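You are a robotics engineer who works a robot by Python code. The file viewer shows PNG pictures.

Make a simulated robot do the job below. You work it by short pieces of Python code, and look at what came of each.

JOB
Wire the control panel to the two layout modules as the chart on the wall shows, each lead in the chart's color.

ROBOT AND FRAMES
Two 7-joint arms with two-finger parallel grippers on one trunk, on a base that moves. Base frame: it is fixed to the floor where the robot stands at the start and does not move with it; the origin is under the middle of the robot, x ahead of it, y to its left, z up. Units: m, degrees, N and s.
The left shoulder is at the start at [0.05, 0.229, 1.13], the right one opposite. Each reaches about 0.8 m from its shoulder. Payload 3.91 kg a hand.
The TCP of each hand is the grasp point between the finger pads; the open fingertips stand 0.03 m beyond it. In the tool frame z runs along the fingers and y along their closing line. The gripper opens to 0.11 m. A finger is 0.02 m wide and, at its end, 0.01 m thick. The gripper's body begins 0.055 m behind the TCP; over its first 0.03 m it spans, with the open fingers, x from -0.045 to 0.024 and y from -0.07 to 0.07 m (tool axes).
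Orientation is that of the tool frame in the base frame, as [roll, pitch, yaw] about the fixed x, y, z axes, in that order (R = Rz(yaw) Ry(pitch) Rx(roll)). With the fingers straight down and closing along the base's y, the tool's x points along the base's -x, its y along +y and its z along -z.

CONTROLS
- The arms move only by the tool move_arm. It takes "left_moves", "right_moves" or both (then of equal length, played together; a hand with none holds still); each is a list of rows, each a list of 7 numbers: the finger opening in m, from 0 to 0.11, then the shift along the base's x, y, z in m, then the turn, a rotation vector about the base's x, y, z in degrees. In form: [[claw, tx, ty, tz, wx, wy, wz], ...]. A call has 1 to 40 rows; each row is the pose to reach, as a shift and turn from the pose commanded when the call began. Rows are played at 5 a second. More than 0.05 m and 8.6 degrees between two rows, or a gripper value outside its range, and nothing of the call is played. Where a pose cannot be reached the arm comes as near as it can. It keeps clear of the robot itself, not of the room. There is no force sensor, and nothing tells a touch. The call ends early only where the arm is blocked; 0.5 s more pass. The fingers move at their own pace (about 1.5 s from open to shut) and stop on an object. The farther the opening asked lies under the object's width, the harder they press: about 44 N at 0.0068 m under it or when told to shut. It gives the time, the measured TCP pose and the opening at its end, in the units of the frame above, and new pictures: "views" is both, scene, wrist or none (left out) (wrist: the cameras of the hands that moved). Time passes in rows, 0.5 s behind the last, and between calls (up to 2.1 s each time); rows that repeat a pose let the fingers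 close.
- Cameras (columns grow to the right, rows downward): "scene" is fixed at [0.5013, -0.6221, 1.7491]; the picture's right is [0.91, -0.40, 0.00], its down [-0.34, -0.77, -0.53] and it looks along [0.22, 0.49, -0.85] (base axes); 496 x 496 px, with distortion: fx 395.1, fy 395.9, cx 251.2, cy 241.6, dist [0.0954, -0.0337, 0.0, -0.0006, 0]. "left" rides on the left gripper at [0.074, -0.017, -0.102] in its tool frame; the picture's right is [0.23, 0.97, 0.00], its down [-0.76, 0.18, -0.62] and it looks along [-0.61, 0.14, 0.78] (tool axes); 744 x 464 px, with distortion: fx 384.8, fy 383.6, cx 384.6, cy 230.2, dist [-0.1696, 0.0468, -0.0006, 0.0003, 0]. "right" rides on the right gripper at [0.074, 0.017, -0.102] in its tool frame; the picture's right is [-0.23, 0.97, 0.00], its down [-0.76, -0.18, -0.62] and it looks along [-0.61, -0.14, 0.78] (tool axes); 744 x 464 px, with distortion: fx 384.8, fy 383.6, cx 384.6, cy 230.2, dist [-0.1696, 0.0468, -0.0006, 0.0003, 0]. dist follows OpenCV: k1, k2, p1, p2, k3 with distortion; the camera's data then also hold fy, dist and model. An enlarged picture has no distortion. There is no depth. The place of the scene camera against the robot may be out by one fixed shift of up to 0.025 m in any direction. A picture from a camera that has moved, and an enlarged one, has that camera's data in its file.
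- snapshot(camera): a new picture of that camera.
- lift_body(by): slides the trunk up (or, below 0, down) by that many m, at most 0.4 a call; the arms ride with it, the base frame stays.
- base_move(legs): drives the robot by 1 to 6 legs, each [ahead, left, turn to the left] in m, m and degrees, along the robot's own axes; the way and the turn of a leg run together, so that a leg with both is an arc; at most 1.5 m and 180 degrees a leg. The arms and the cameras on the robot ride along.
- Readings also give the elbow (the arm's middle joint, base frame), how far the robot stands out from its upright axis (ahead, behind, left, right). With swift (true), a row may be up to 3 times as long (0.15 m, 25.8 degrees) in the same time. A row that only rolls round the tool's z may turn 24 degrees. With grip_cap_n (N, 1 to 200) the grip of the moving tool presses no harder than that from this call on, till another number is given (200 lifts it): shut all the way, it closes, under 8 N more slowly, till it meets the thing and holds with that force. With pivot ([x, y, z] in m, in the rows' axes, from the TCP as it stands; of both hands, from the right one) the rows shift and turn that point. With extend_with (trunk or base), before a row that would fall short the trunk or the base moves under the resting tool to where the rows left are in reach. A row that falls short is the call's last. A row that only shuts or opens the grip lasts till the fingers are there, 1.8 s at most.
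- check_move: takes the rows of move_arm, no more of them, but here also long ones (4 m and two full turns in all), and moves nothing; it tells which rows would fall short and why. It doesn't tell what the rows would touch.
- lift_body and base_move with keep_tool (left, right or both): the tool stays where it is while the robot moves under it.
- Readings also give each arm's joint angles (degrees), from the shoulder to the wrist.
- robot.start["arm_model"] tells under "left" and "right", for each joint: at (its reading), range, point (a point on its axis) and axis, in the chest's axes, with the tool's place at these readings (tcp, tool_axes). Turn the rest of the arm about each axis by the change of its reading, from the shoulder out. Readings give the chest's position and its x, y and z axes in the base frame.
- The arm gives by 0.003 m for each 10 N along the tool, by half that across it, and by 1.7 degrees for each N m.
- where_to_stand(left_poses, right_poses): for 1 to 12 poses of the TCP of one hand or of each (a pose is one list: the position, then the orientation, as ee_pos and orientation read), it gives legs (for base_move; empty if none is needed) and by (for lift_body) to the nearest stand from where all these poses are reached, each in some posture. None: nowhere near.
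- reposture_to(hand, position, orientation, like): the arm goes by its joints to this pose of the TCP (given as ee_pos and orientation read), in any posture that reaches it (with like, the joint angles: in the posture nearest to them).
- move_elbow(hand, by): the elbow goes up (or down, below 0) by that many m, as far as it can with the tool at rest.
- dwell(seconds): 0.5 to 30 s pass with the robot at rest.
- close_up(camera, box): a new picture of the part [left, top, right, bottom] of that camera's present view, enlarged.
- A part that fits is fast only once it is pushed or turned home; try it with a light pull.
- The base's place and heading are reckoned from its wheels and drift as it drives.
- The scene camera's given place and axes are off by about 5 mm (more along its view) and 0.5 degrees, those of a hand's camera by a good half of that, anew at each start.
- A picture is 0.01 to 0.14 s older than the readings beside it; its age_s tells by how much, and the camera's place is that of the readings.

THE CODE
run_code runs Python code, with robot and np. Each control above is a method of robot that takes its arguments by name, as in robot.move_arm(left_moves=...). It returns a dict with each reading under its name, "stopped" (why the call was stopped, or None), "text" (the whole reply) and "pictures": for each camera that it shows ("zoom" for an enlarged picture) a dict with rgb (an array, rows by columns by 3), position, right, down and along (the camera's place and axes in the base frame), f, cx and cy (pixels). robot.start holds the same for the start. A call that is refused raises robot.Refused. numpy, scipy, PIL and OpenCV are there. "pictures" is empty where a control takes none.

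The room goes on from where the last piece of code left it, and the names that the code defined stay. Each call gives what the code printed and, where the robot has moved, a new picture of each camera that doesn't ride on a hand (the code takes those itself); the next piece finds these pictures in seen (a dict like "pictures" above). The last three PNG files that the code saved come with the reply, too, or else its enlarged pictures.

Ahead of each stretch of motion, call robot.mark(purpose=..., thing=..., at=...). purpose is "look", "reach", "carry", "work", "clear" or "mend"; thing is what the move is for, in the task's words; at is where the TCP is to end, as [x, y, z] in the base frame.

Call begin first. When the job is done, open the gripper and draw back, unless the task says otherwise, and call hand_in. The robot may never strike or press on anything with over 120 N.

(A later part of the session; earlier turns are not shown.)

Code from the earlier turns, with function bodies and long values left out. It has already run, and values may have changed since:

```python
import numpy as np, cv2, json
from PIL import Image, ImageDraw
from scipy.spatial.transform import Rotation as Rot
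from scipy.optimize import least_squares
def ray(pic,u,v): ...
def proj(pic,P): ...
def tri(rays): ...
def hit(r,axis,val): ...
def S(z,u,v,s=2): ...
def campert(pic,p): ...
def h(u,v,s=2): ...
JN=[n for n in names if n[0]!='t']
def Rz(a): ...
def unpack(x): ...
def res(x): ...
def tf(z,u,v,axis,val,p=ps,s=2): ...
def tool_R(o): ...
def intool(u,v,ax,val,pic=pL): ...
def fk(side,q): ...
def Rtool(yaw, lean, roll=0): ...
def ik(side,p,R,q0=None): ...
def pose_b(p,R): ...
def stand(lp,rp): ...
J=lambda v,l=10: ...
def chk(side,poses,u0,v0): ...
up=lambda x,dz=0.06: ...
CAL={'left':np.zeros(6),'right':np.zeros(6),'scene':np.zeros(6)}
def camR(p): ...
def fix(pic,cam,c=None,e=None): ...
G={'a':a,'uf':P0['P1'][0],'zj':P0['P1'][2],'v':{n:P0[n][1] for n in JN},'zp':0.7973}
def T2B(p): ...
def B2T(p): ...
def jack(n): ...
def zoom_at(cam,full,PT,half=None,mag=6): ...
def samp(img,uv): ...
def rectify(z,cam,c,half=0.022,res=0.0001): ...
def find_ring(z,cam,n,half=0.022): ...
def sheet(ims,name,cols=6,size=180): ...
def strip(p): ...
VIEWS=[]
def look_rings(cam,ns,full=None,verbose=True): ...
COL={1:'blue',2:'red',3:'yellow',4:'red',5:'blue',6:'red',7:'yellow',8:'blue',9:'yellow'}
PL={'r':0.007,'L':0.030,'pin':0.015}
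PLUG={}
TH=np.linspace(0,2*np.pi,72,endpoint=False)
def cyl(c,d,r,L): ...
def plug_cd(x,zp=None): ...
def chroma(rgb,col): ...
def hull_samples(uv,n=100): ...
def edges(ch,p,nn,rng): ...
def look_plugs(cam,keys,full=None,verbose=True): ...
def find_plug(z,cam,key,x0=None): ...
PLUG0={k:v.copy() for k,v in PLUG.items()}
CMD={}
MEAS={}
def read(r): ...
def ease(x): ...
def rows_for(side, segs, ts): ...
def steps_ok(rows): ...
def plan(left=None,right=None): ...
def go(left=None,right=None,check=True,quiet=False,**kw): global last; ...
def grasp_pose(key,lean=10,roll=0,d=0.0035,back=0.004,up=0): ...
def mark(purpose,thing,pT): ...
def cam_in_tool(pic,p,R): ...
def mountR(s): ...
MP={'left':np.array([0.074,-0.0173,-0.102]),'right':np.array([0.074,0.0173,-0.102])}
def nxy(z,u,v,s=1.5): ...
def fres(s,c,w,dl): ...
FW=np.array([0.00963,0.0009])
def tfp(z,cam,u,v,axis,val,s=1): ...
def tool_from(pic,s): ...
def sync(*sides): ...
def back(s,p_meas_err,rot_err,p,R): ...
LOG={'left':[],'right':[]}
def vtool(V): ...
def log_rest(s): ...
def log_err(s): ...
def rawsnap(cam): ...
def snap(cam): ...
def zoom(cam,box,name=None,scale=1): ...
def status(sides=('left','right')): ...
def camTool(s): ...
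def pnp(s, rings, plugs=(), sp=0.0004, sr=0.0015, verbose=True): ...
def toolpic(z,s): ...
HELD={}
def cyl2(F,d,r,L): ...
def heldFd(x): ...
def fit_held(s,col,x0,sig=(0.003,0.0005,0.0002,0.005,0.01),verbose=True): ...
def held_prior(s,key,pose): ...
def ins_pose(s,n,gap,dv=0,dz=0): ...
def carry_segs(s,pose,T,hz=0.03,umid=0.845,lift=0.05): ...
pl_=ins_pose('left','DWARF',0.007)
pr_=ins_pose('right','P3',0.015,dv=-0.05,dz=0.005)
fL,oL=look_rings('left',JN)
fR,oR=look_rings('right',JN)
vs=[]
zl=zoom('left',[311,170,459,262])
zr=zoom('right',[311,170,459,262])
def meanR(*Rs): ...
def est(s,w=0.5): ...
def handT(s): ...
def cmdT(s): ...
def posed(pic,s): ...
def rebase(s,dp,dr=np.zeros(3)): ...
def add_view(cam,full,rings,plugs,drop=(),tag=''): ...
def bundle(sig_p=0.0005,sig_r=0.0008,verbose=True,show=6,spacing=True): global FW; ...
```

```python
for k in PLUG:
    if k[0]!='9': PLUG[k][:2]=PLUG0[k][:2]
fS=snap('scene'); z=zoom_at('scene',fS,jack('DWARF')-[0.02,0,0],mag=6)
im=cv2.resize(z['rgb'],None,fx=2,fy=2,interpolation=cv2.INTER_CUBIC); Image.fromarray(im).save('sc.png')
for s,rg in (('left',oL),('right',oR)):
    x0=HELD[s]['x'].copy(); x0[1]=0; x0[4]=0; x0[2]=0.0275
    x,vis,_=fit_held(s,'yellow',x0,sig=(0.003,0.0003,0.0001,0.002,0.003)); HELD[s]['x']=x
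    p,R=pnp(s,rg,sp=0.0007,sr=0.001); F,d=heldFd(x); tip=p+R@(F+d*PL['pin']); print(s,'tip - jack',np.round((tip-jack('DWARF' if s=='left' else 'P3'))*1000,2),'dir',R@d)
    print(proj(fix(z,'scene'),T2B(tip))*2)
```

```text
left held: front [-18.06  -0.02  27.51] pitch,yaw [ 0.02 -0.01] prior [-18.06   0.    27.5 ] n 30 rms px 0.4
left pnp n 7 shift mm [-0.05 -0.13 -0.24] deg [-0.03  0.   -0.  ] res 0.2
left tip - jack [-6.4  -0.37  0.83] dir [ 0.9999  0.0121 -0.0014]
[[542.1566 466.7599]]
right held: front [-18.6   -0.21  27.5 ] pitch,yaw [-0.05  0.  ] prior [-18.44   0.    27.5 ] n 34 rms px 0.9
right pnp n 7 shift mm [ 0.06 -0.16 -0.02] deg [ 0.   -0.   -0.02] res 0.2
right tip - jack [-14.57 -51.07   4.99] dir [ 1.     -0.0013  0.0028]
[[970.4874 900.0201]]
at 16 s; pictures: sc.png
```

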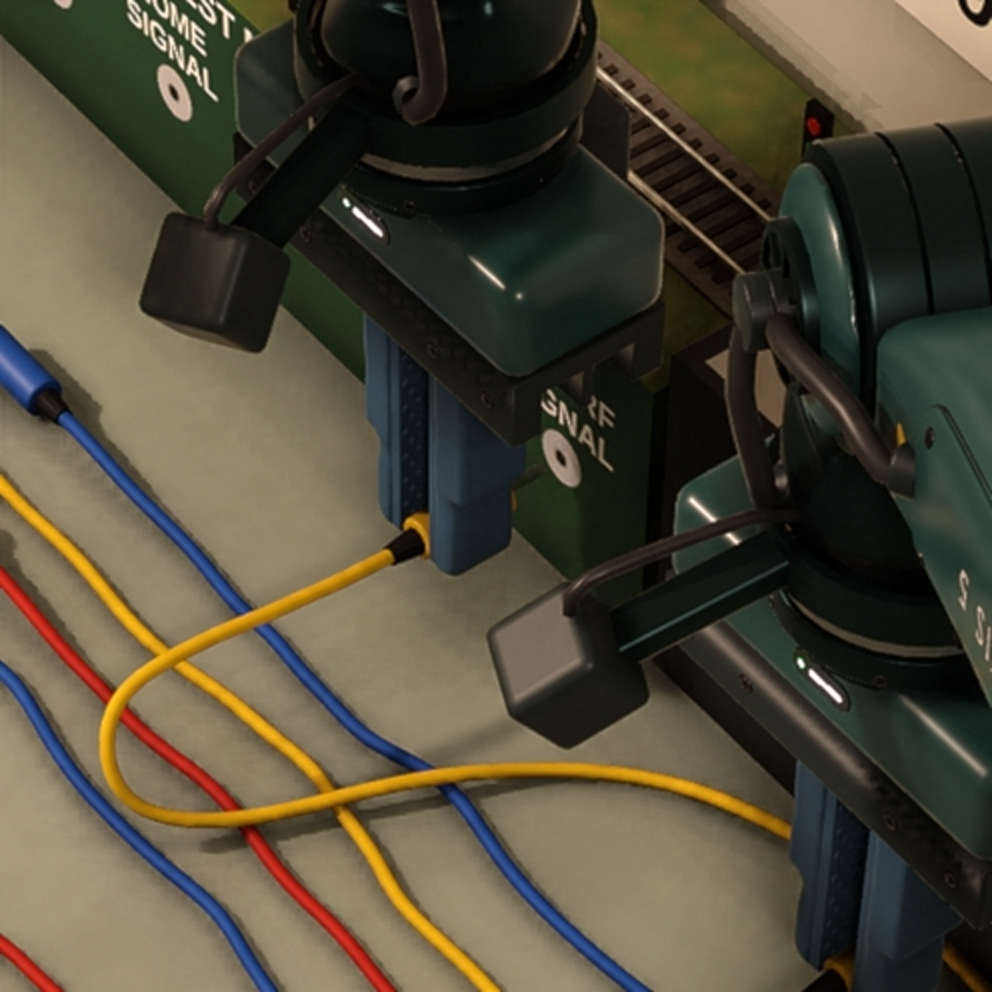

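```python
def pin_pts(F,d,r=0.0018):
    return np.r_[cyl(F+d*0.006,d,r,0.012),cyl(F+d*(PL['pin']-0.0005),d,0.0008,0.001)]
def overlay(z,cam,center,shapes,half=40,k=11,gamma=0.6):
    zf=fix(z,cam); c=proj(zf,T2B(center))[0]; l,t=int(c[0]-half),int(c[1]-half)
    M=np.array([[k,0,-l*k],[0,k,-t*k]],float); im=cv2.warpAffine(z['rgb'],M,(2*half*k,2*half*k),flags=cv2.INTER_CUBIC)
    im=(255*(im/255.)**gamma).astype(np.uint8); raw=im.copy()
    for P in shapes:
        uv=(proj(zf,T2B(P))-[l,t])*k; cv2.polylines(im,[(cv2.convexHull(uv.astype(np.float32))*16).astype(np.int32)],True,(255,0,255),1,cv2.LINE_AA,4)
    return np.concatenate([raw,im],1)
def ring_pts(n,r): return jack(n)+r*np.c_[0*TH,np.cos(TH),np.sin(TH)]
def held_world(s,pose):
    p,R=pose; F,d=heldFd(HELD[s]['x']); return p+R@F,R@d
pose=pnp('left',oL,sp=0.0007,sr=0.001); F,d=held_world('left',pose)
im=overlay(z,'scene',F+d*0.005,[pin_pts(F,d),cyl(F-d*0.014,d,0.006,0.028),ring_pts('DWARF',0.008),ring_pts('DWARF',0.0022)],half=62,k=6)
Image.fromarray(im).save('sc.png')
```

```text
left pnp n 7 shift mm [-0.05 -0.13 -0.24] deg [-0.03  0.   -0.  ] res 0.2
at 16 s; pictures: sc.png
```

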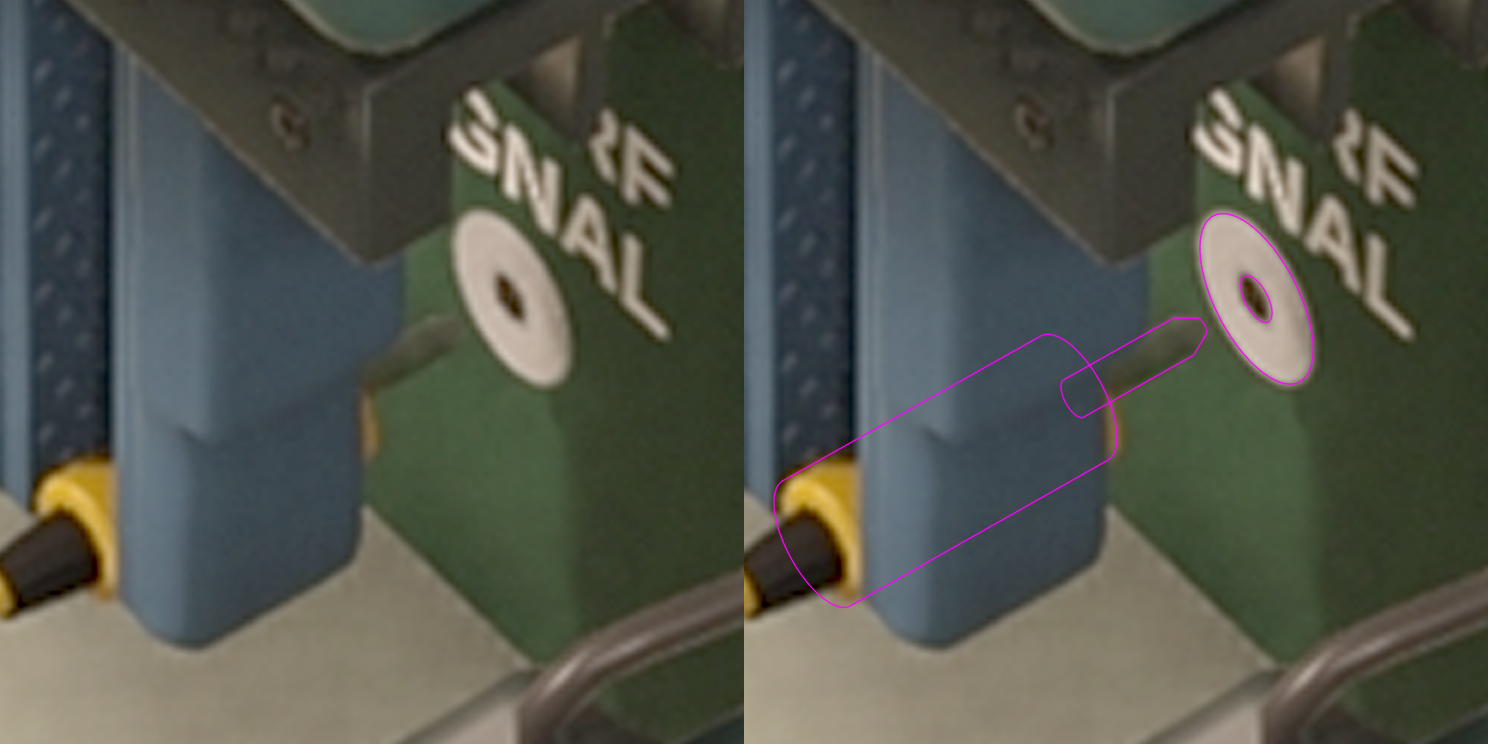

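```python
HELD['left']['x'][2]=0.0273; HELD['right']['x'][2]=0.0273; PL['pin']=0.0135
ACT={'left':pose}
def corr_pose(s,n,gap,dv=0,dz=0):
    # command that brings the measured hand to the wanted pose
    pd,Rd=ins_pose(s,n,gap,dv,dz); pa,Ra=ACT[s]; pc,Rc=cmdT(s)
    return pc+(pd-pa),Rd@Ra.T@Rc
def near_rings(s,k=0.2):
    v=handT(s)[0][1]; return [n for n in JN if abs(G['v'][n]-v)<k and n not in USED]
USED=set()
def measure(s,n,refit=True,verbose=False):
    f,o=look_rings(s,near_rings(s),verbose=verbose); ACT[s]=pnp(s,o,sp=0.001,sr=0.001,verbose=verbose)
    x0=HELD[s]['x']; x,vis,z=fit_held(s,COL[int(HELD[s]['key'][0])],x0,sig=(0.003,0.0003,0.0001,0.002,0.003),verbose=verbose)
    F,d=held_world(s,ACT[s]); pc,Rc=cmdT(s); F0,d0=heldFd(x0)
    print(s,n,'rings',sum(q['sc']>0.7 and q['inl']>0.8 for q in o),'| tip-jack',np.round((F+d*PL['pin']-jack(n))*1000,2),'dir deg',np.round(np.degrees(d[1:]),2),'| actual-cmd at plug',np.round((F-(pc+Rc@F0))*1000,2),'| slip',np.round((x-x0)[:2]*1000,2))
    return f,o,vis
ACT['left']=pnp('left',oL,sp=0.0007,sr=0.001)
p1=corr_pose('left','DWARF',0.002); p2=corr_pose('left','DWARF',-0.0025)
mark('work','yellow plug into DWARF SIGNAL',ins_pose('left','DWARF',-PL['pin'])[0])
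go(left=[(*p1,None,0,0.6),(p2[0],None,None,0.4,1.2)],quiet=True); status(['left'])
f,o,vis=measure('left','DWARF',verbose=True)
fS=snap('scene'); z=zoom_at('scene',fS,jack('DWARF')-[0.02,0,0],mag=6); F,d=held_world('left',ACT['left'])
Image.fromarray(overlay(z,'scene',F+d*0.005,[pin_pts(F,d),cyl(F-d*0.014,d,0.006,0.028),ring_pts('DWARF',0.008)],half=56,k=5)).save('sc.png')
```

```text
left pnp n 7 shift mm [-0.05 -0.13 -0.24] deg [-0.03  0.   -0.  ] res 0.2
left cmd [ 0.8791 -0.0317  0.8693] err mm [-0.7 -1.   1. ] deg [-0.   0.1  0. ] gap 0.0104 q [95, 36, -111, 85, -84, 72, -132]
left HOME sc 0.92 inl 1.00 rad 0.0081 [ 0.   0.2 -0.6]
left YTURN sc 0.92 inl 1.00 rad 0.0081 [ 0.   0.1 -0.6]
left YTRACK sc 0.92 inl 1.00 rad 0.0081 [ 0.   0.1 -0.6]
left DWARF sc 0.53 inl 0.39 rad 0.0081 [ 0.  -0.1 -0.6]
left P1 sc 0.92 inl 1.00 rad 0.0081 [ 0.  -0.3 -0.6]
left P2 sc 0.92 inl 1.00 rad 0.0081 [ 0.  -0.4 -0.6]
left P3 sc 0.92 inl 1.00 rad 0.0081 [ 0.  -0.5 -0.6]
left P4 sc 0.87 inl 0.84 rad 0.0081 [ 0.  -0.6 -0.5]
left pnp n 7 shift mm [0.28 0.15 0.25] deg [ 0.04 -0.    0.01] res 0.5
left held: front [-17.92  -0.09  27.3 ] pitch,yaw [ 0.02 -0.01] prior [-18.06  -0.02  27.3 ] n 28 rms px 0.4
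left DWARF rings 7 | tip-jack [1.9  0.09 0.35] dir deg [-0.24 -0.08] | actual-cmd at plug [-0.15 -0.35  0.69] | slip [ 0.14 -0.07]
at 18 s; pictures: scene, sc.png
```

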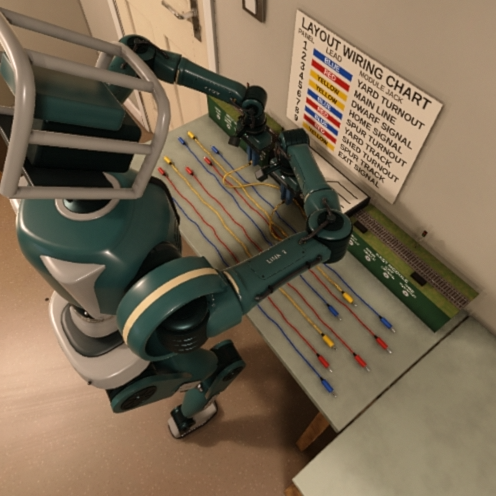

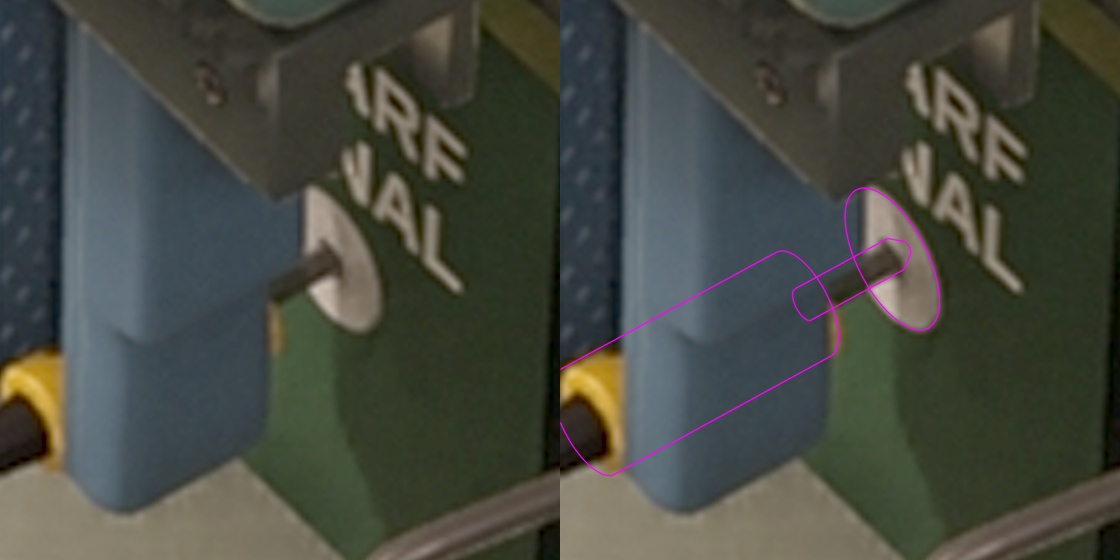

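```python
def shift(s,du=0,dv=0,dz=0): return cmdT(s)[0]+[du,dv,dz]
go(left=[(shift('left',0.0055,0,-0.0002),None,None,0,0.8)],quiet=True); status(['left'])
f,o,vis=measure('left','DWARF')
Image.fromarray(vis).save('held.png')
```

```text
left cmd [ 0.8846 -0.0317  0.8691] err mm [-1.8 -0.8  1.1] deg [-0.   0.2  0. ] gap 0.0104 q [95, 35, -111, 84, -84, 72, -132]
left DWARF rings 6 | tip-jack [6.32 0.08 0.33] dir deg [-0.13 -0.18] | actual-cmd at plug [-1.23 -0.38  0.9 ] | slip [ 0.1 -0.1]
at 19 s; pictures: scene, held.png
```

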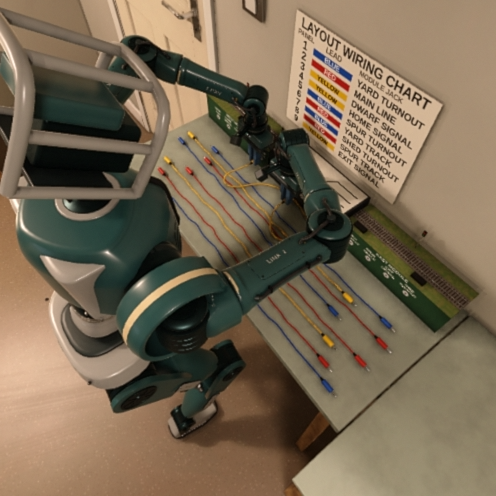

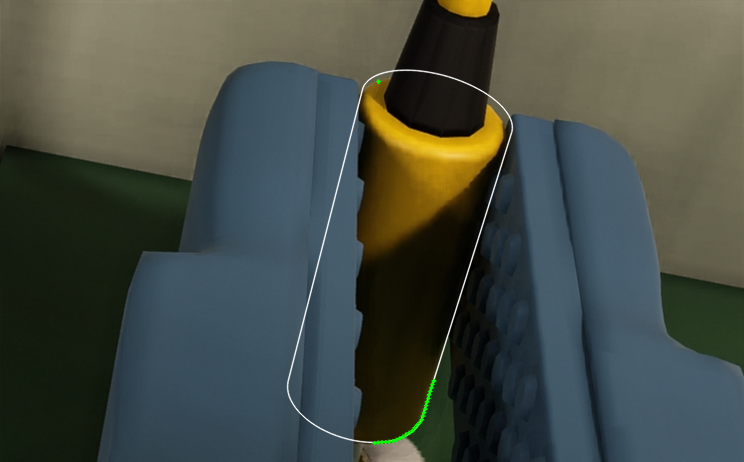

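```python
go(left=[(shift('left',0.009,0,0.0003),None,None,0,1.0)],quiet=True); status(['left'])
f,o,vis=measure('left','DWARF')
fS=snap('scene'); z=zoom_at('scene',fS,jack('DWARF')-[0.02,0,0],mag=6); F,d=held_world('left',ACT['left'])
Image.fromarray(overlay(z,'scene',F+d*0.0,[cyl(F-d*0.014,d,0.006,0.028),ring_pts('DWARF',0.008)],half=56,k=5)).save('sc.png')
zl=zoom('left',[324,185,448,262],'held')
```

```text
left cmd [ 0.8936 -0.0317  0.8694] err mm [-3.  -0.8  1.3] deg [ 0.   0.8 -0. ] gap 0.0104 q [94, 34, -110, 81, -83, 73, -134]
left DWARF rings 6 | tip-jack [13.15  0.1   0.34] dir deg [-0.21 -0.73] | actual-cmd at plug [-3.39 -0.34  0.74] | slip [ 0.22 -0.17]
at 20 s; pictures: scene, sc.png, held.png
```

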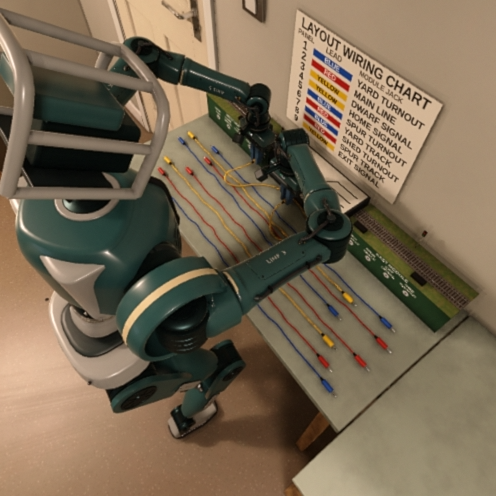

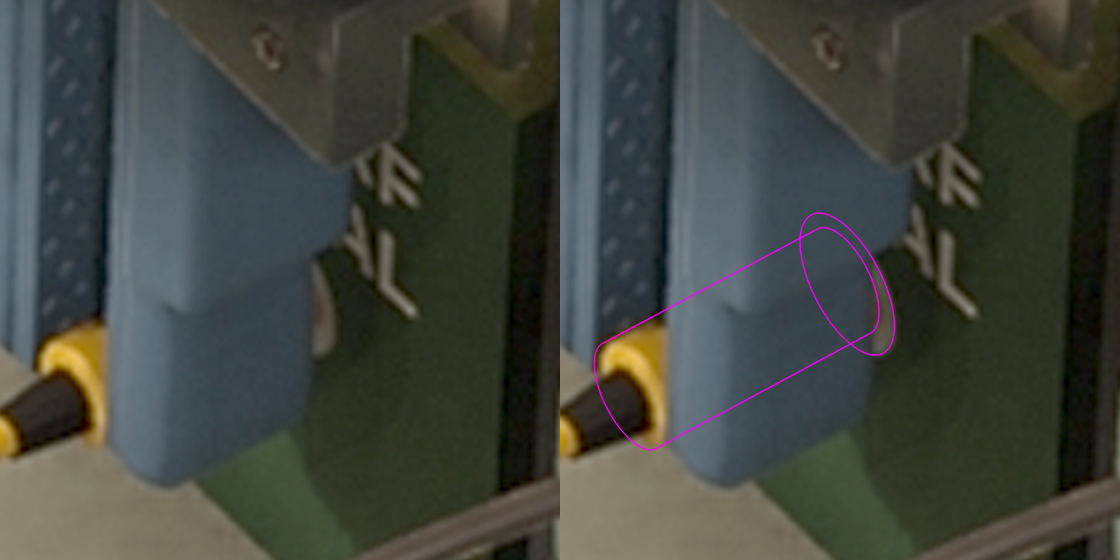

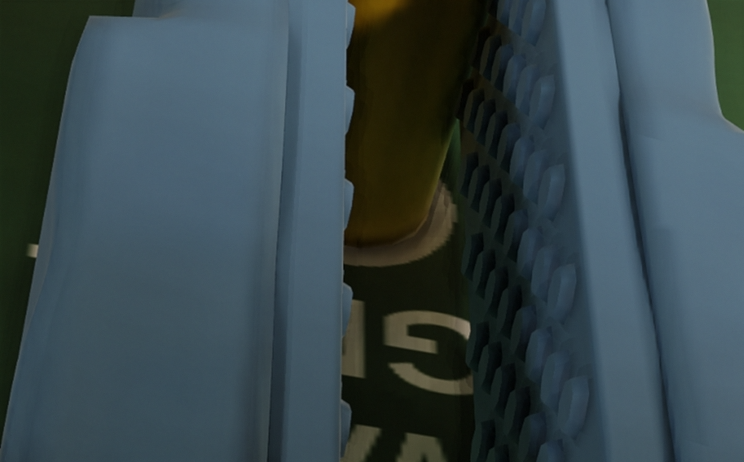

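```python
go(left=[(shift('left',0.0015),None,None,0,0.4)],quiet=True); status(['left'])
f,o,vis=measure('left','DWARF')
zl=zoom('left',[324,185,448,262]); Image.fromarray((255*(zl['rgb']/255.)**0.6).astype(np.uint8)).save('held.png')
```

```text
left cmd [ 0.8951 -0.0317  0.8694] err mm [-4.4 -0.9  1.3] deg [ 0.1  0.8 -0. ] gap 0.0104 q [94, 34, -110, 81, -83, 73, -134]
left DWARF rings 6 | tip-jack [13.21  0.11  0.35] dir deg [-0.2  -0.73] | actual-cmd at plug [-4.84 -0.33  0.75] | slip [ 0.25 -0.16]
at 21 s; pictures: scene, held.png
```

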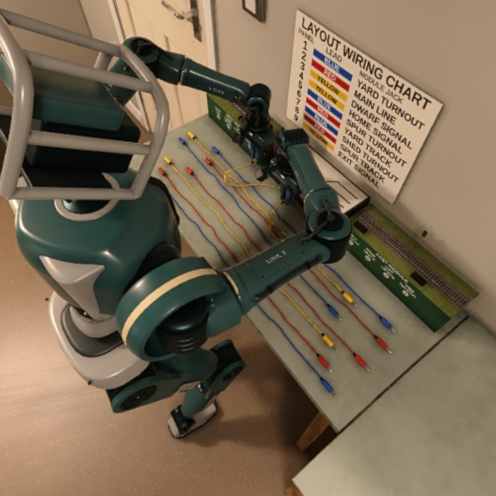

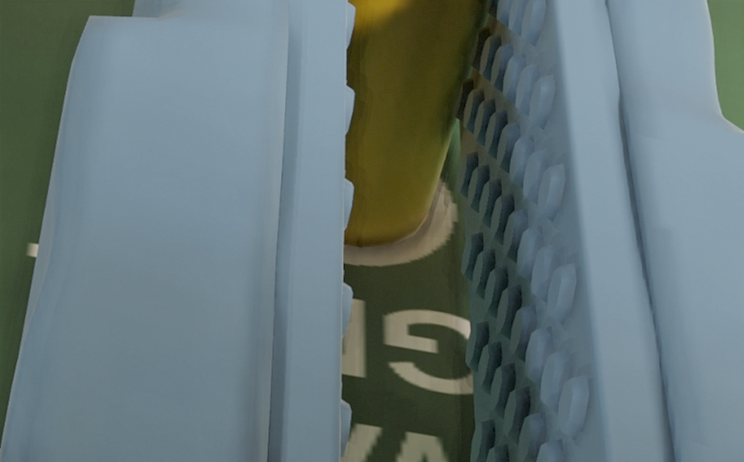

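```python
mark('work','light pull on the yellow plug in DWARF SIGNAL',shift('left',-0.0061))
go(left=[(shift('left',-0.0061),None,None,0,0.6)],quiet=True); status(['left'])
f,o,vis=measure('left','DWARF')
zl=zoom('left',[324,185,448,262]); Image.fromarray((255*(zl['rgb']/255.)**0.6).astype(np.uint8)).save('held.png')
```

```text
left cmd [ 0.889  -0.0317  0.8694] err mm [ 1.2 -1.3  1.4] deg [ 0.1  0.1 -0. ] gap 0.0104 q [94, 35, -110, 82, -83, 73, -134]
left DWARF rings 6 | tip-jack [13.21  0.12  0.41] dir deg [-0.21 -0.1 ] | actual-cmd at plug [ 1.27 -0.33  0.66] | slip [ 0.23 -0.17]
at 21 s; pictures: scene, held.png
```

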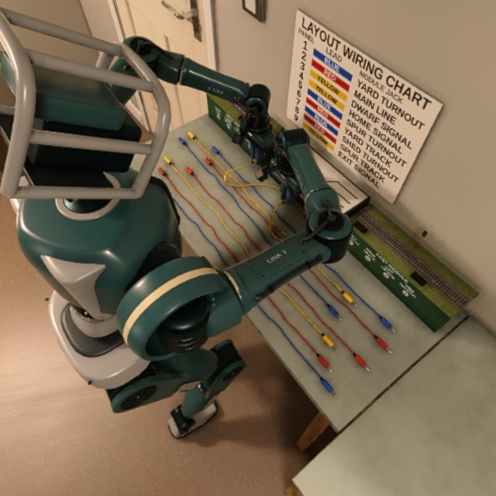

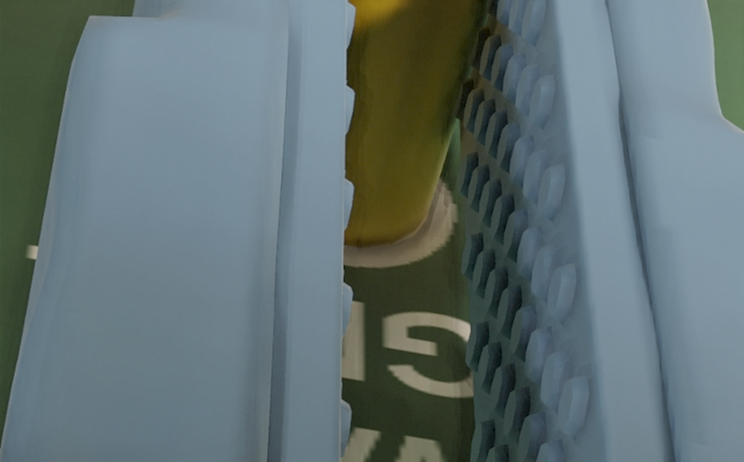

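```python
USED.add('DWARF'); DONE=[('9L','DWARF')]
HELD['right']['x'][2]=0.02755
def leave_segs(s,pose,T,grip=0.022,t0=0.0,hz=0.915):
    p0,_=cmdT(s); p1=np.array([p0[0]-0.012,p0[1],hz]); p2=np.array([pose[0][0],pose[0][1],max(hz,pose[0][2])])
    return [(None,None,0.0185,t0,t0+0.2),(p1,None,None,t0+0.6,t0+1.6),(p2,pose[1],grip,t0+1.2,T-0.5),(pose[0],None,None,T-1.3,T)]
hl=grasp_pose('8L',0,0,d=0.0045,up=0.028)
pr_=ins_pose('right','P3',0.004)
mark('reach','left plug of the blue lead',grasp_pose('8L',0,0,d=0.0045)[0])
go(left=leave_segs('left',hl,4.2),right=[(*pr_,None,1.8,3.4)])
```

```text
rows 28 t 27.5 chest [0.4033, -0.1402, 1.1272]
left cmd [0.8319 0.1079 0.8601] err mm [-1.3 -1.3  0.5] deg [-0.1  0.1 -0.1] gap 0.0214 q [101, 58, -119, 95, -85, 69, -55]
right cmd [ 0.8725 -0.161   0.8699] err mm [ 0.3  0.2 -0.2] deg [-0.1 -0.2 -0. ] gap 0.0102 q [84, -5, -95, 56, -92, 83, -118]
at 28 s; pictures: scene
```

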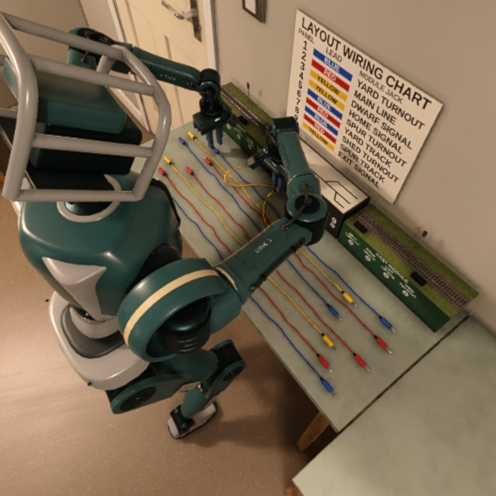

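```python
status(); log_rest('left'); log_rest('right')
f,o,vis=measure('right','P3',verbose=False); add_view('right',f,o,[],tag='P3')
fL,pLf=look_plugs('left',['8L','7L','6L','5L'])
Image.fromarray(np.r_[fL['rgb'],f['rgb']]).save('wr.png')
fS=snap('scene'); z=zoom_at('scene',fS,jack('DWARF')-[0.05,0.05,0],mag=3); Image.fromarray(z['rgb']).save('sc.png')
```

```text
left cmd [0.8319 0.1079 0.8601] err mm [-1.3 -1.3  0.5] deg [-0.1  0.1 -0.1] gap 0.0214 q [101, 58, -119, 95, -85, 69, -55]
right cmd [ 0.8725 -0.161   0.8699] err mm [ 0.3  0.2 -0.2] deg [-0.1 -0.2 -0. ] gap 0.0102 q [84, -5, -95, 56, -92, 83, -118]
right P3 rings 7 | tip-jack [-3.23 -0.49  0.32] dir deg [-0.05  0.18] | actual-cmd at plug [ 0.77 -0.48  0.28] | slip [-0.05  0.13]
left 8L inl 0.99 r 0.0057 L 0.0280 rms 0.05 [ 0.1  0.1 -0.1]
left 6L inl 0.98 r 0.0058 L 0.0280 rms 0.06 [ 0.   0.1 -0.1]
at 28 s; pictures: wr.png, sc.png
```

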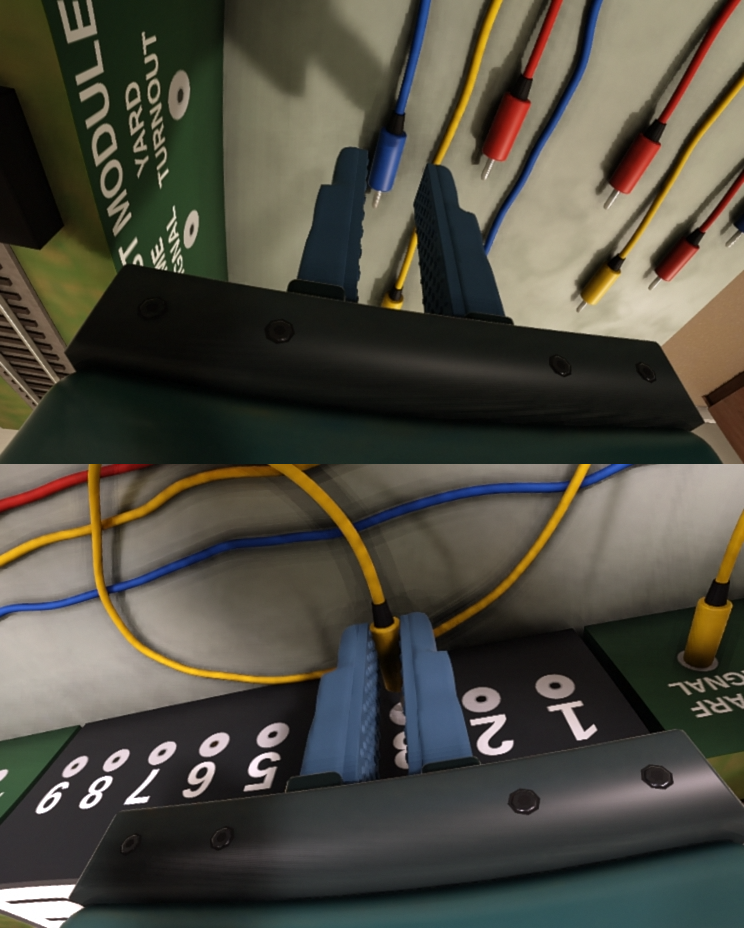

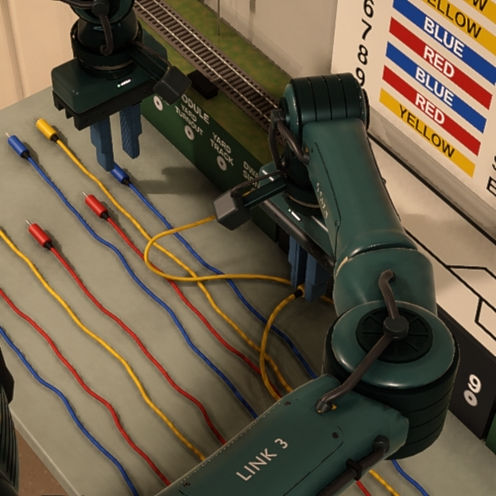

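```python
INS={}; HOME_T=0.0132
def tipof(s,n):
    F,d=held_world(s,ACT[s]); return F+d*PL['pin']-jack(n)
def enter_segs(s,n,depth=0.0045):
    INS[s]=corr_pose(s,n,0.0)        # command at which the tip is at the mouth
    g0=-tipof(s,n)[0]; p,R=INS[s]
    return [(p-[min(0.002,g0/2),0,0],R,None,0,0.5),(p+[depth,0,0],None,None,0.35,1.2)]
def home_segs(s,over=0.004,pull=0.0009):
    p,R=INS[s]; t=tipof(s,INS[s+'n']); p=p+[0,0.5*t[1],0.5*t[2]]
    return [(p+[HOME_T+over,0,0],None,None,0,1.2),(p+[HOME_T-pull,0,0],None,None,1.6,2.2)]
def insert(jobs):
    # jobs: {hand: jack}; each hand has been measured at its standoff
    for s,n in jobs.items(): INS[s+'n']=n
    s0=list(jobs)[0]
    mark('work',' and '.join('%s plug into %s'%(COL[int(HELD[s]['key'][0])],LABEL[n]) for s,n in jobs.items()),ins_pose(s0,jobs[s0],-HOME_T)[0])
    go(**{s:enter_segs(s,n) for s,n in jobs.items()},quiet=True); refresh(*jobs)
    for s,n in jobs.items(): measure(s,n)
    if any(tipof(s,n)[0]<0.0022 for s,n in jobs.items()): print('NOT ENTERED'); return False
    return finish(jobs)
def finish(jobs):
    go(**{s:home_segs(s) for s in jobs},quiet=True); refresh(*jobs); ims=[]; ok=True
    for s,n in jobs.items():
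        measure(s,n); z=zoom(s,[324,185,448,262]); ims.append((255*(z['rgb'][:,200:560]/255.)**0.6).astype(np.uint8)); ok&=tipof(s,n)[0]>0.0127
    Image.fromarray(np.concatenate(ims,1)).save('seat.png'); print('seated and holding' if ok else 'NOT HOME'); return ok
def refresh(*sides):
    for s in sides or ('left','right'): MEAS[s]['pc'],MEAS[s]['Rc']=tool_from(rawsnap(s),s)
LABEL={'MAIN':'MAIN LINE','HOME':'HOME SIGNAL','YTURN':'YARD TURNOUT','YTRACK':'YARD TRACK','DWARF':'DWARF SIGNAL','STURN':'SPUR TURNOUT','STRACK':'SPUR TRACK','EXIT':'EXIT SIGNAL','SHED':'SHED TURNOUT',**{'P%d'%i:'panel jack %d'%i for i in range(1,10)}}
insert({'right':'P3'})
```

```text
right P3 rings 7 | tip-jack [ 3.03 -0.11 -0.04] dir deg [-0.04 -0.41] | actual-cmd at plug [-0.7  -0.58  0.33] | slip [0.  0.1]
right P3 rings 7 | tip-jack [12.95 -0.12 -0.1 ] dir deg [-0.07 -0.27] | actual-cmd at plug [ 1.42 -0.53  0.26] | slip [0.07 0.28]
seated and holding
at 31 s; pictures: scene, seat.png
```

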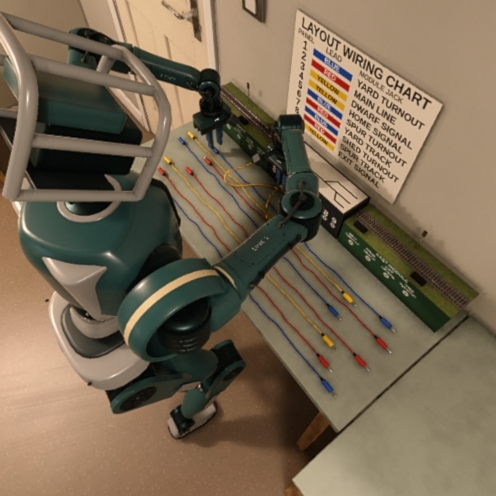

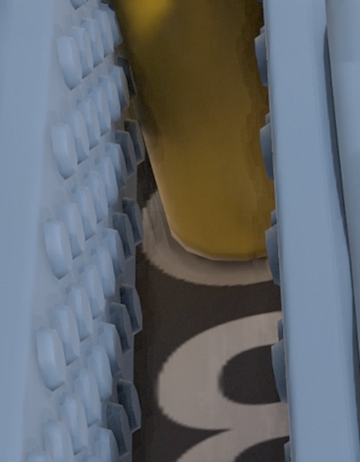

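```python
go(right=[(shift('right',0.0057),None,None,0,0.6)],quiet=True); refresh('right'); f,o,vis=measure('right','P3')
z=zoom('right',[324,185,448,262]); a1=(255*(z['rgb'][:,200:560]/255.)**0.6).astype(np.uint8)
go(right=[(shift('right',-0.0055),None,None,0,0.6)],quiet=True); refresh('right'); f,o,vis=measure('right','P3')
z=zoom('right',[324,185,448,262]); a2=(255*(z['rgb'][:,200:560]/255.)**0.6).astype(np.uint8)
Image.fromarray(np.concatenate([a1,a2,vis[:,200:560]],1)).save('seat.png')
```

```text
right P3 rings 7 | tip-jack [12.88 -0.14 -0.01] dir deg [-0.02 -0.88] | actual-cmd at plug [-4.35 -0.56  0.5 ] | slip [0.04 0.3 ]
right P3 rings 7 | tip-jack [12.98 -0.14 -0.01] dir deg [-0.03 -0.33] | actual-cmd at plug [ 1.25 -0.56  0.36] | slip [0.04 0.29]
at 33 s; pictures: scene, seat.png
```

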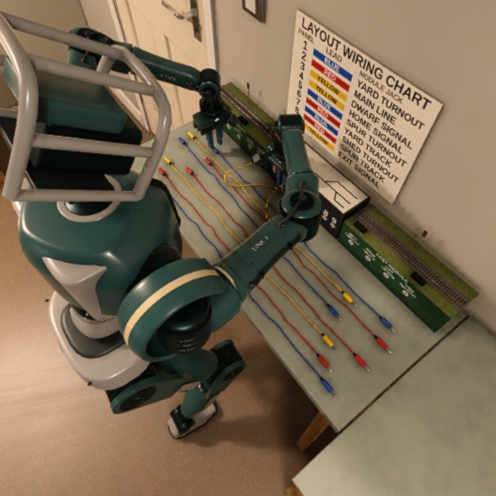

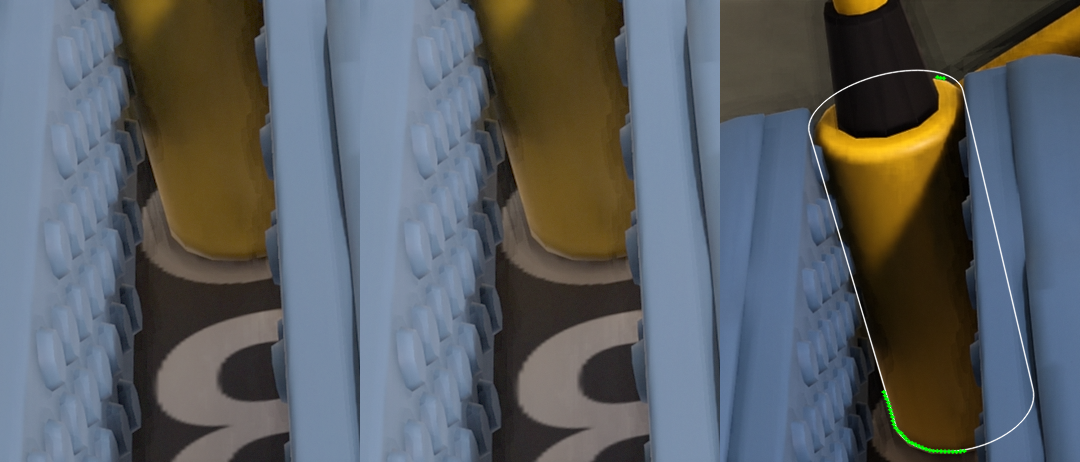

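```python
USED.add('P3'); DONE.append(('9R','P3'))
bundle(show=1)
for k in PLUG:
    if k[0]!='9': PLUG[k][:2]=PLUG0[k][:2]
hr=grasp_pose('8R',0,0,d=0.0045,up=0.028)
mark('reach','right plug of the blue lead',grasp_pose('8R',0,0,d=0.0045)[0])
go(right=leave_segs('right',hr,5.0,hz=0.925),quiet=True)
```

```text
left [-2.28 -2.68 -1.11] [-0.26 -0.26  0.09]
right [-1.73 -2.43  2.92] [-0.02 -0.   -0.17]
a 13.475 uf 0.9085 zj 0.8423 zp 0.8065  dz 0.03574 +- 0.20 sd [0.28 0.51 0.52] spacing 58.040 31.996 62.011
right P3 7 rms 0.00 max 0.01 [-0.37  0.52  0.09] [-0.008 -0.001  0.014]
at 39 s; pictures: scene
```

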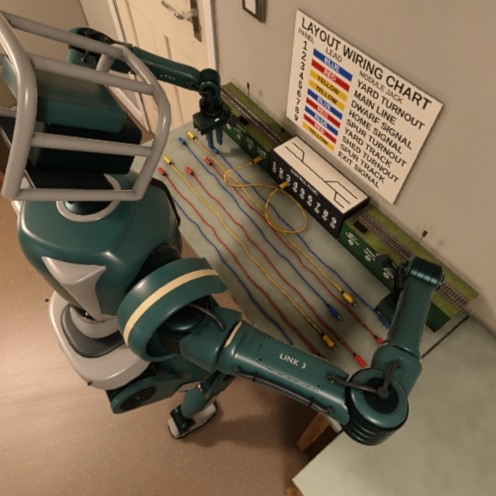

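```python
def left_over(side): return [k for k in PLUG if k[1]==side and k not in [d[0] for d in DONE]]
HOV={}
def hover_look(s,key,name=None):
    f,o=look_rings(s,near_rings(s,0.13),verbose=False); _,pg=look_plugs(s,left_over(key[1]),f); HOV[s]=(f,o,pg); return f,o,pg
status(); log_rest('right')
fL,oL,pLf=hover_look('left','8L'); fR,oR,pR=hover_look('right','8R')
for s in HOV: pnp(s,HOV[s][1],HOV[s][2],sp=0.0006,sr=0.001)
Image.fromarray(np.r_[fL['rgb'],fR['rgb']]).save('wr.png')
```

```text
left cmd [0.8317 0.1074 0.8602] err mm [-0.9 -0.   0.7] deg [-0.1 -0.  -0.1] gap 0.0214 q [101, 58, -120, 95, -85, 69, -55]
right cmd [ 0.832  -0.6265  0.86  ] err mm [-0.6 -0.9 -0.1] deg [0.3 0.1 0.3] gap 0.0213 q [84, 64, -97, 89, -91, 78, -65]
left 8L inl 1.00 r 0.0057 L 0.0280 rms 0.06 [ 0.1  0.2 -0.1]
left 6L inl 0.99 r 0.0059 L 0.0280 rms 0.06 [-0.1  0.2 -0.1]
left 4L inl 0.98 r 0.0059 L 0.0280 rms 0.04 [-0.2  0.2 -0. ]
left 3L inl 1.00 r 0.0059 L 0.0280 rms 0.05 [-0.3  0.4  0.3]
left 2L inl 0.98 r 0.0059 L 0.0280 rms 0.07 [-0.3  0.3  0.7]
right 8R inl 1.00 r 0.0057 L 0.0280 rms 0.06 [ 0.5 -0.3  0.1]
right 4R inl 0.95 r 0.0058 L 0.0280 rms 0.09 [ 0.3 -0.3  0.3]
right 3R inl 0.99 r 0.0058 L 0.0280 rms 0.04 [ 0.5 -0.2 -0. ]
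right 2R inl 0.98 r 0.0058 L 0.0280 rms 0.06 [ 0.3 -0.2  0. ]
right 1R inl 0.59 r 0.0058 L 0.0280 rms 0.05 [ 0.2 -0.3  0. ]
left pnp n 7 shift mm [-0.07 -0.07 -0.29] deg [-0.01 -0.    0.01] res 0.3
right pnp n 5 shift mm [-0.48  0.18 -0.1 ] deg [0.01 0.   0.  ] res 0.4
at 39 s; pictures: wr.png
```

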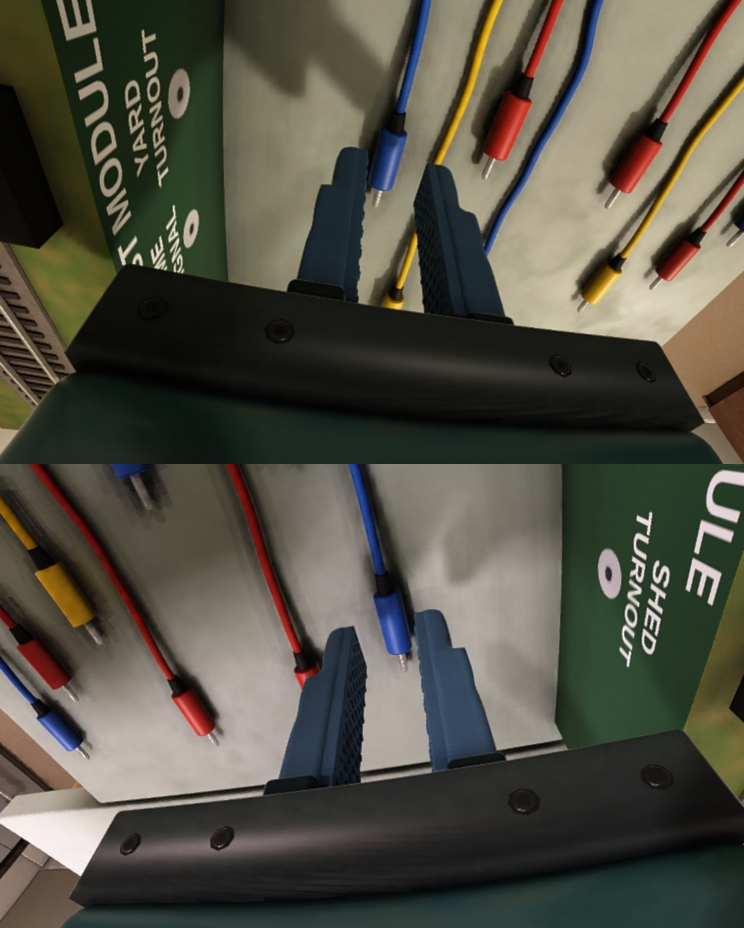

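```python
def gam(im,g=0.7): return (255*(im/255.)**g).astype(np.uint8)
def grab(keys,lean=None,d=0.0045,gap=0.018):
    sg={}; lean=lean or {}
    for s,key in keys.items():
        f,o,pg=HOV[s]; pe,Re=handT(s); pa,Ra=pnp(s,o,pg,sp=0.0006,sr=0.001,verbose=False); pc,Rc=cmdT(s)
        q=[q for q in pg if q['key']==key][0]; cp,cR=camTool(s)
        c=hit((pa+Ra@cp,Ra@cR@np.r_[q['xy'],1]),2,G['zp']); PLUG[key]=np.r_[c[:2],q['x'][2]]
        ln=lean.get(s,0); pd,Rd=grasp_pose(key,ln,0,d=d-0.01*np.sin(np.radians(ln))*0.7); p,R=pc+(pd-pa),Rd@Ra.T@Rc
        sg[s]=[(p,R,gap,0,1.2),(None,None,0.0,1.2,1.4),(None,None,None,1.4,1.6)]
    go(**sg,quiet=True); refresh(*keys); vs=[]
    for s,key in keys.items():
        f,o=look_rings(s,near_rings(s,0.13),verbose=False); _,pg=look_plugs(s,[k for k in left_over(key[1]) if k!=key],f,False)
        pose=pnp(s,o,pg,sp=0.0005,sr=0.001)
        x,vis,z=fit_held(s,COL[int(key[0])],held_prior(s,key,pose),sig=(0.003,0.0002,0.0001,0.002,0.003)); HELD[s]=dict(key=key,x=x,ref=z['rgb']); vs.append(gam(vis[:,180:580])); print(s,'gap',MEAS[s]['g'])
    Image.fromarray(np.concatenate(vs,1)).save('held.png')
for s in HOV: add_view(s,*HOV[s],tag='h8')
bundle(show=2)
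for k in left_over('L')+left_over('R'): PLUG[k][:2]=PLUG0[k][:2]
grab({'left':'8L','right':'8R'})
```

```text
left [-2.3  -2.63 -1.1 ] [-0.24 -0.25  0.08]
right [-1.73 -2.41  2.94] [-0.01  0.   -0.18]
a 13.484 uf 0.9085 zj 0.8422 zp 0.8065  dz 0.03573 +- 0.18 sd [0.24 0.46 0.47] spacing 58.044 31.999 62.021
left h8 7 rms 0.02 max 0.03 [ 0.1  -0.21  0.13] [ 0.01   0.005 -0.006]
right h8 5 rms 0.02 max 0.04 [-0.34 -0.09  0.02] [ 0.01  -0.008 -0.005]
left pnp n 4 shift mm [ 0.02 -0.22 -0.31] deg [-0.01 -0.03  0.03] res 0.4
left held: front [-17.37  -0.16  25.13] pitch,yaw [-0.03 -0.01] prior [-17.4    0.    25.12] n 27 rms px 0.2
left gap 0.0102
right pnp n 2 shift mm [ 0.32 -0.07  0.64] deg [-0.01  0.02  0.03] res 0.8
right held: front [-17.66   0.13  26.57] pitch,yaw [-0.21 -0.01] prior [-17.98   0.    26.56] n 30 rms px 0.3
right gap 0.0102
at 41 s; pictures: scene, held.png
```

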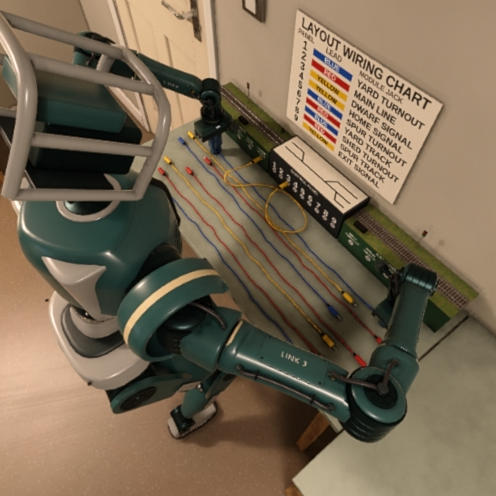

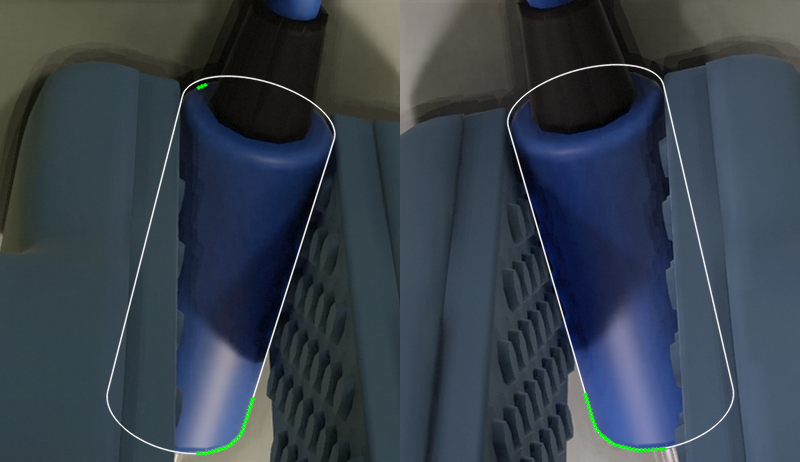

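```python
def carry_segs(s,pose,T,hz=0.04,umid=0.85,lift=0.07):
    p0,R0_=cmdT(s); p1=p0+[0,0,lift]
    p2=np.array([min(umid+0.01,pose[0][0]),pose[0][1],pose[0][2]+hz])
    return [(p1,None,None,0,1.2),(p2,pose[1],None,0.5,T-0.9),(pose[0],None,None,T-1.3,T)]
def carry(jobs,T=5.0,gap=0.004,**kw):
    s0=list(jobs)[0]
    mark('carry','%s lead to '%COL[int(HELD[s0]['key'][0])]+' and '.join(LABEL[n] for n in jobs.values()),ins_pose(s0,jobs[s0],gap)[0])
    go(**{s:carry_segs(s,ins_pose(s,n,gap),T,**kw) for s,n in jobs.items()},quiet=True)
def at_standoff(jobs):
    status(list(jobs)); fs=[]; vs=[]
    for s,n in jobs.items():
        log_rest(s); f,o,vis=measure(s,n); fs.append(f['rgb'][:330]); vs.append(gam(vis[:,180:580],0.6))
        if sum(q['sc']>0.7 and q['inl']>0.8 for q in o)>=3: add_view(s,f,o,[],tag=n)
    Image.fromarray(np.concatenate(fs,0)).save('wr.png'); Image.fromarray(np.concatenate(vs,1)).save('held.png')
jobs={'left':'P5','right':'STURN'}
carry(jobs)
```

```text
at 46 s; pictures: scene
```

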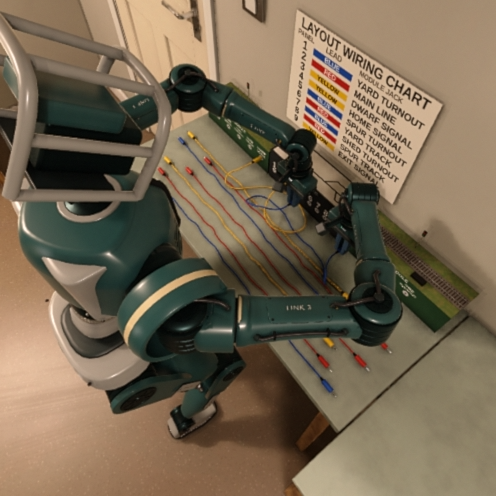

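```python
at_standoff(jobs)
```

```text
left cmd [ 0.8736 -0.2254  0.8674] err mm [-0.4 -1.2  0.6] deg [0.1 0.2 0.1] gap 0.0102 q [92, 8, -107, 71, -81, 74, -117]
right cmd [ 0.8734 -0.4236  0.8689] err mm [ 0.2  0.1 -2. ] deg [-0.1  0.2 -0.2] gap 0.0101 q [86, 37, -96, 85, -92, 80, -131]
left P5 rings 6 | tip-jack [-3.46 -0.32  0.48] dir deg [ 0.25 -0.12] | actual-cmd at plug [ 0.54 -0.38  0.5 ] | slip [0.3  0.03]
right STURN rings 6 | tip-jack [-3.72 -0.17 -1.17] dir deg [-0.3  -0.15] | actual-cmd at plug [ 0.28 -0.1  -1.13] | slip [ 0.06 -0.05]
at 46 s; pictures: wr.png, held.png
```

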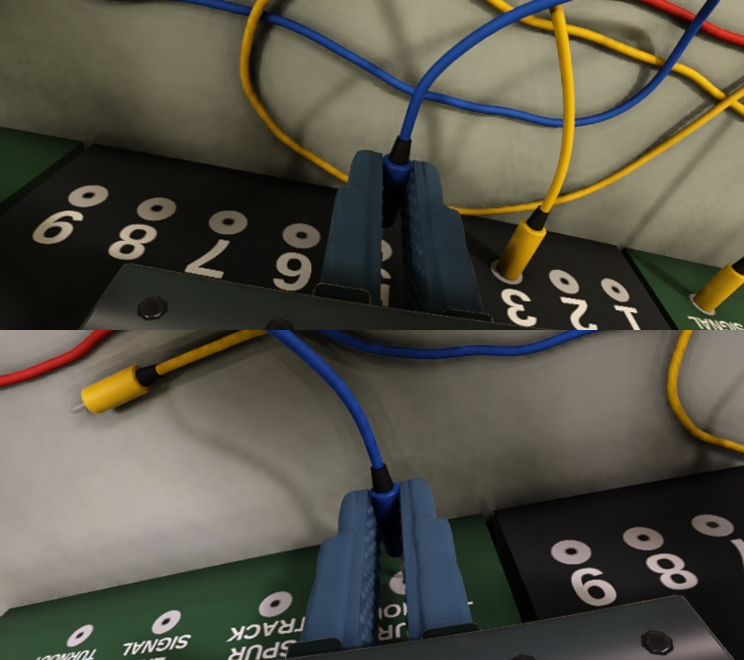

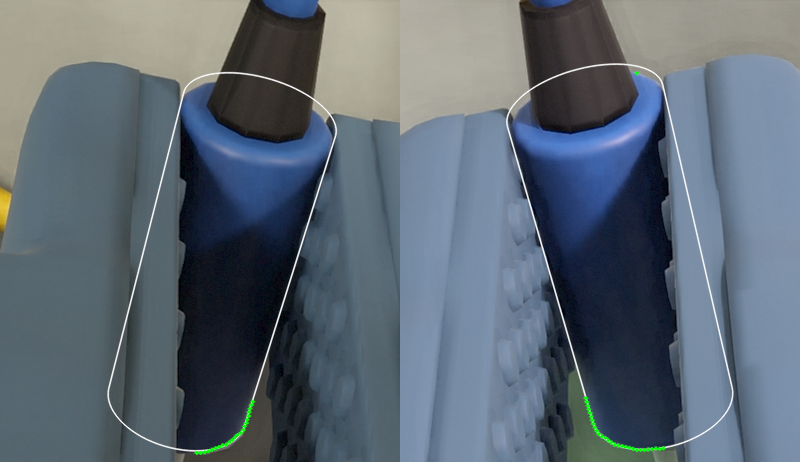

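```python
insert(jobs)
```

```text
left P5 rings 6 | tip-jack [ 3.38  0.07 -0.15] dir deg [-0.27 -0.25] | actual-cmd at plug [-0.58 -0.25  0.41] | slip [0.25 0.05]
right STURN rings 6 | tip-jack [3.2  0.11 0.34] dir deg [ 0.3  -0.54] | actual-cmd at plug [-1.02 -0.06 -0.66] | slip [ 0.13 -0.1 ]
left P5 rings 6 | tip-jack [13.41  0.   -0.09] dir deg [-0.33  0.31] | actual-cmd at plug [ 1.65 -0.34  0.42] | slip [0.36 0.05]
right STURN rings 6 | tip-jack [12.88  0.16  0.3 ] dir deg [ 0.26 -0.07] | actual-cmd at plug [ 0.86 -0.06 -0.98] | slip [0.24 0.02]
seated and holding
at 50 s; pictures: scene, seat.png
```

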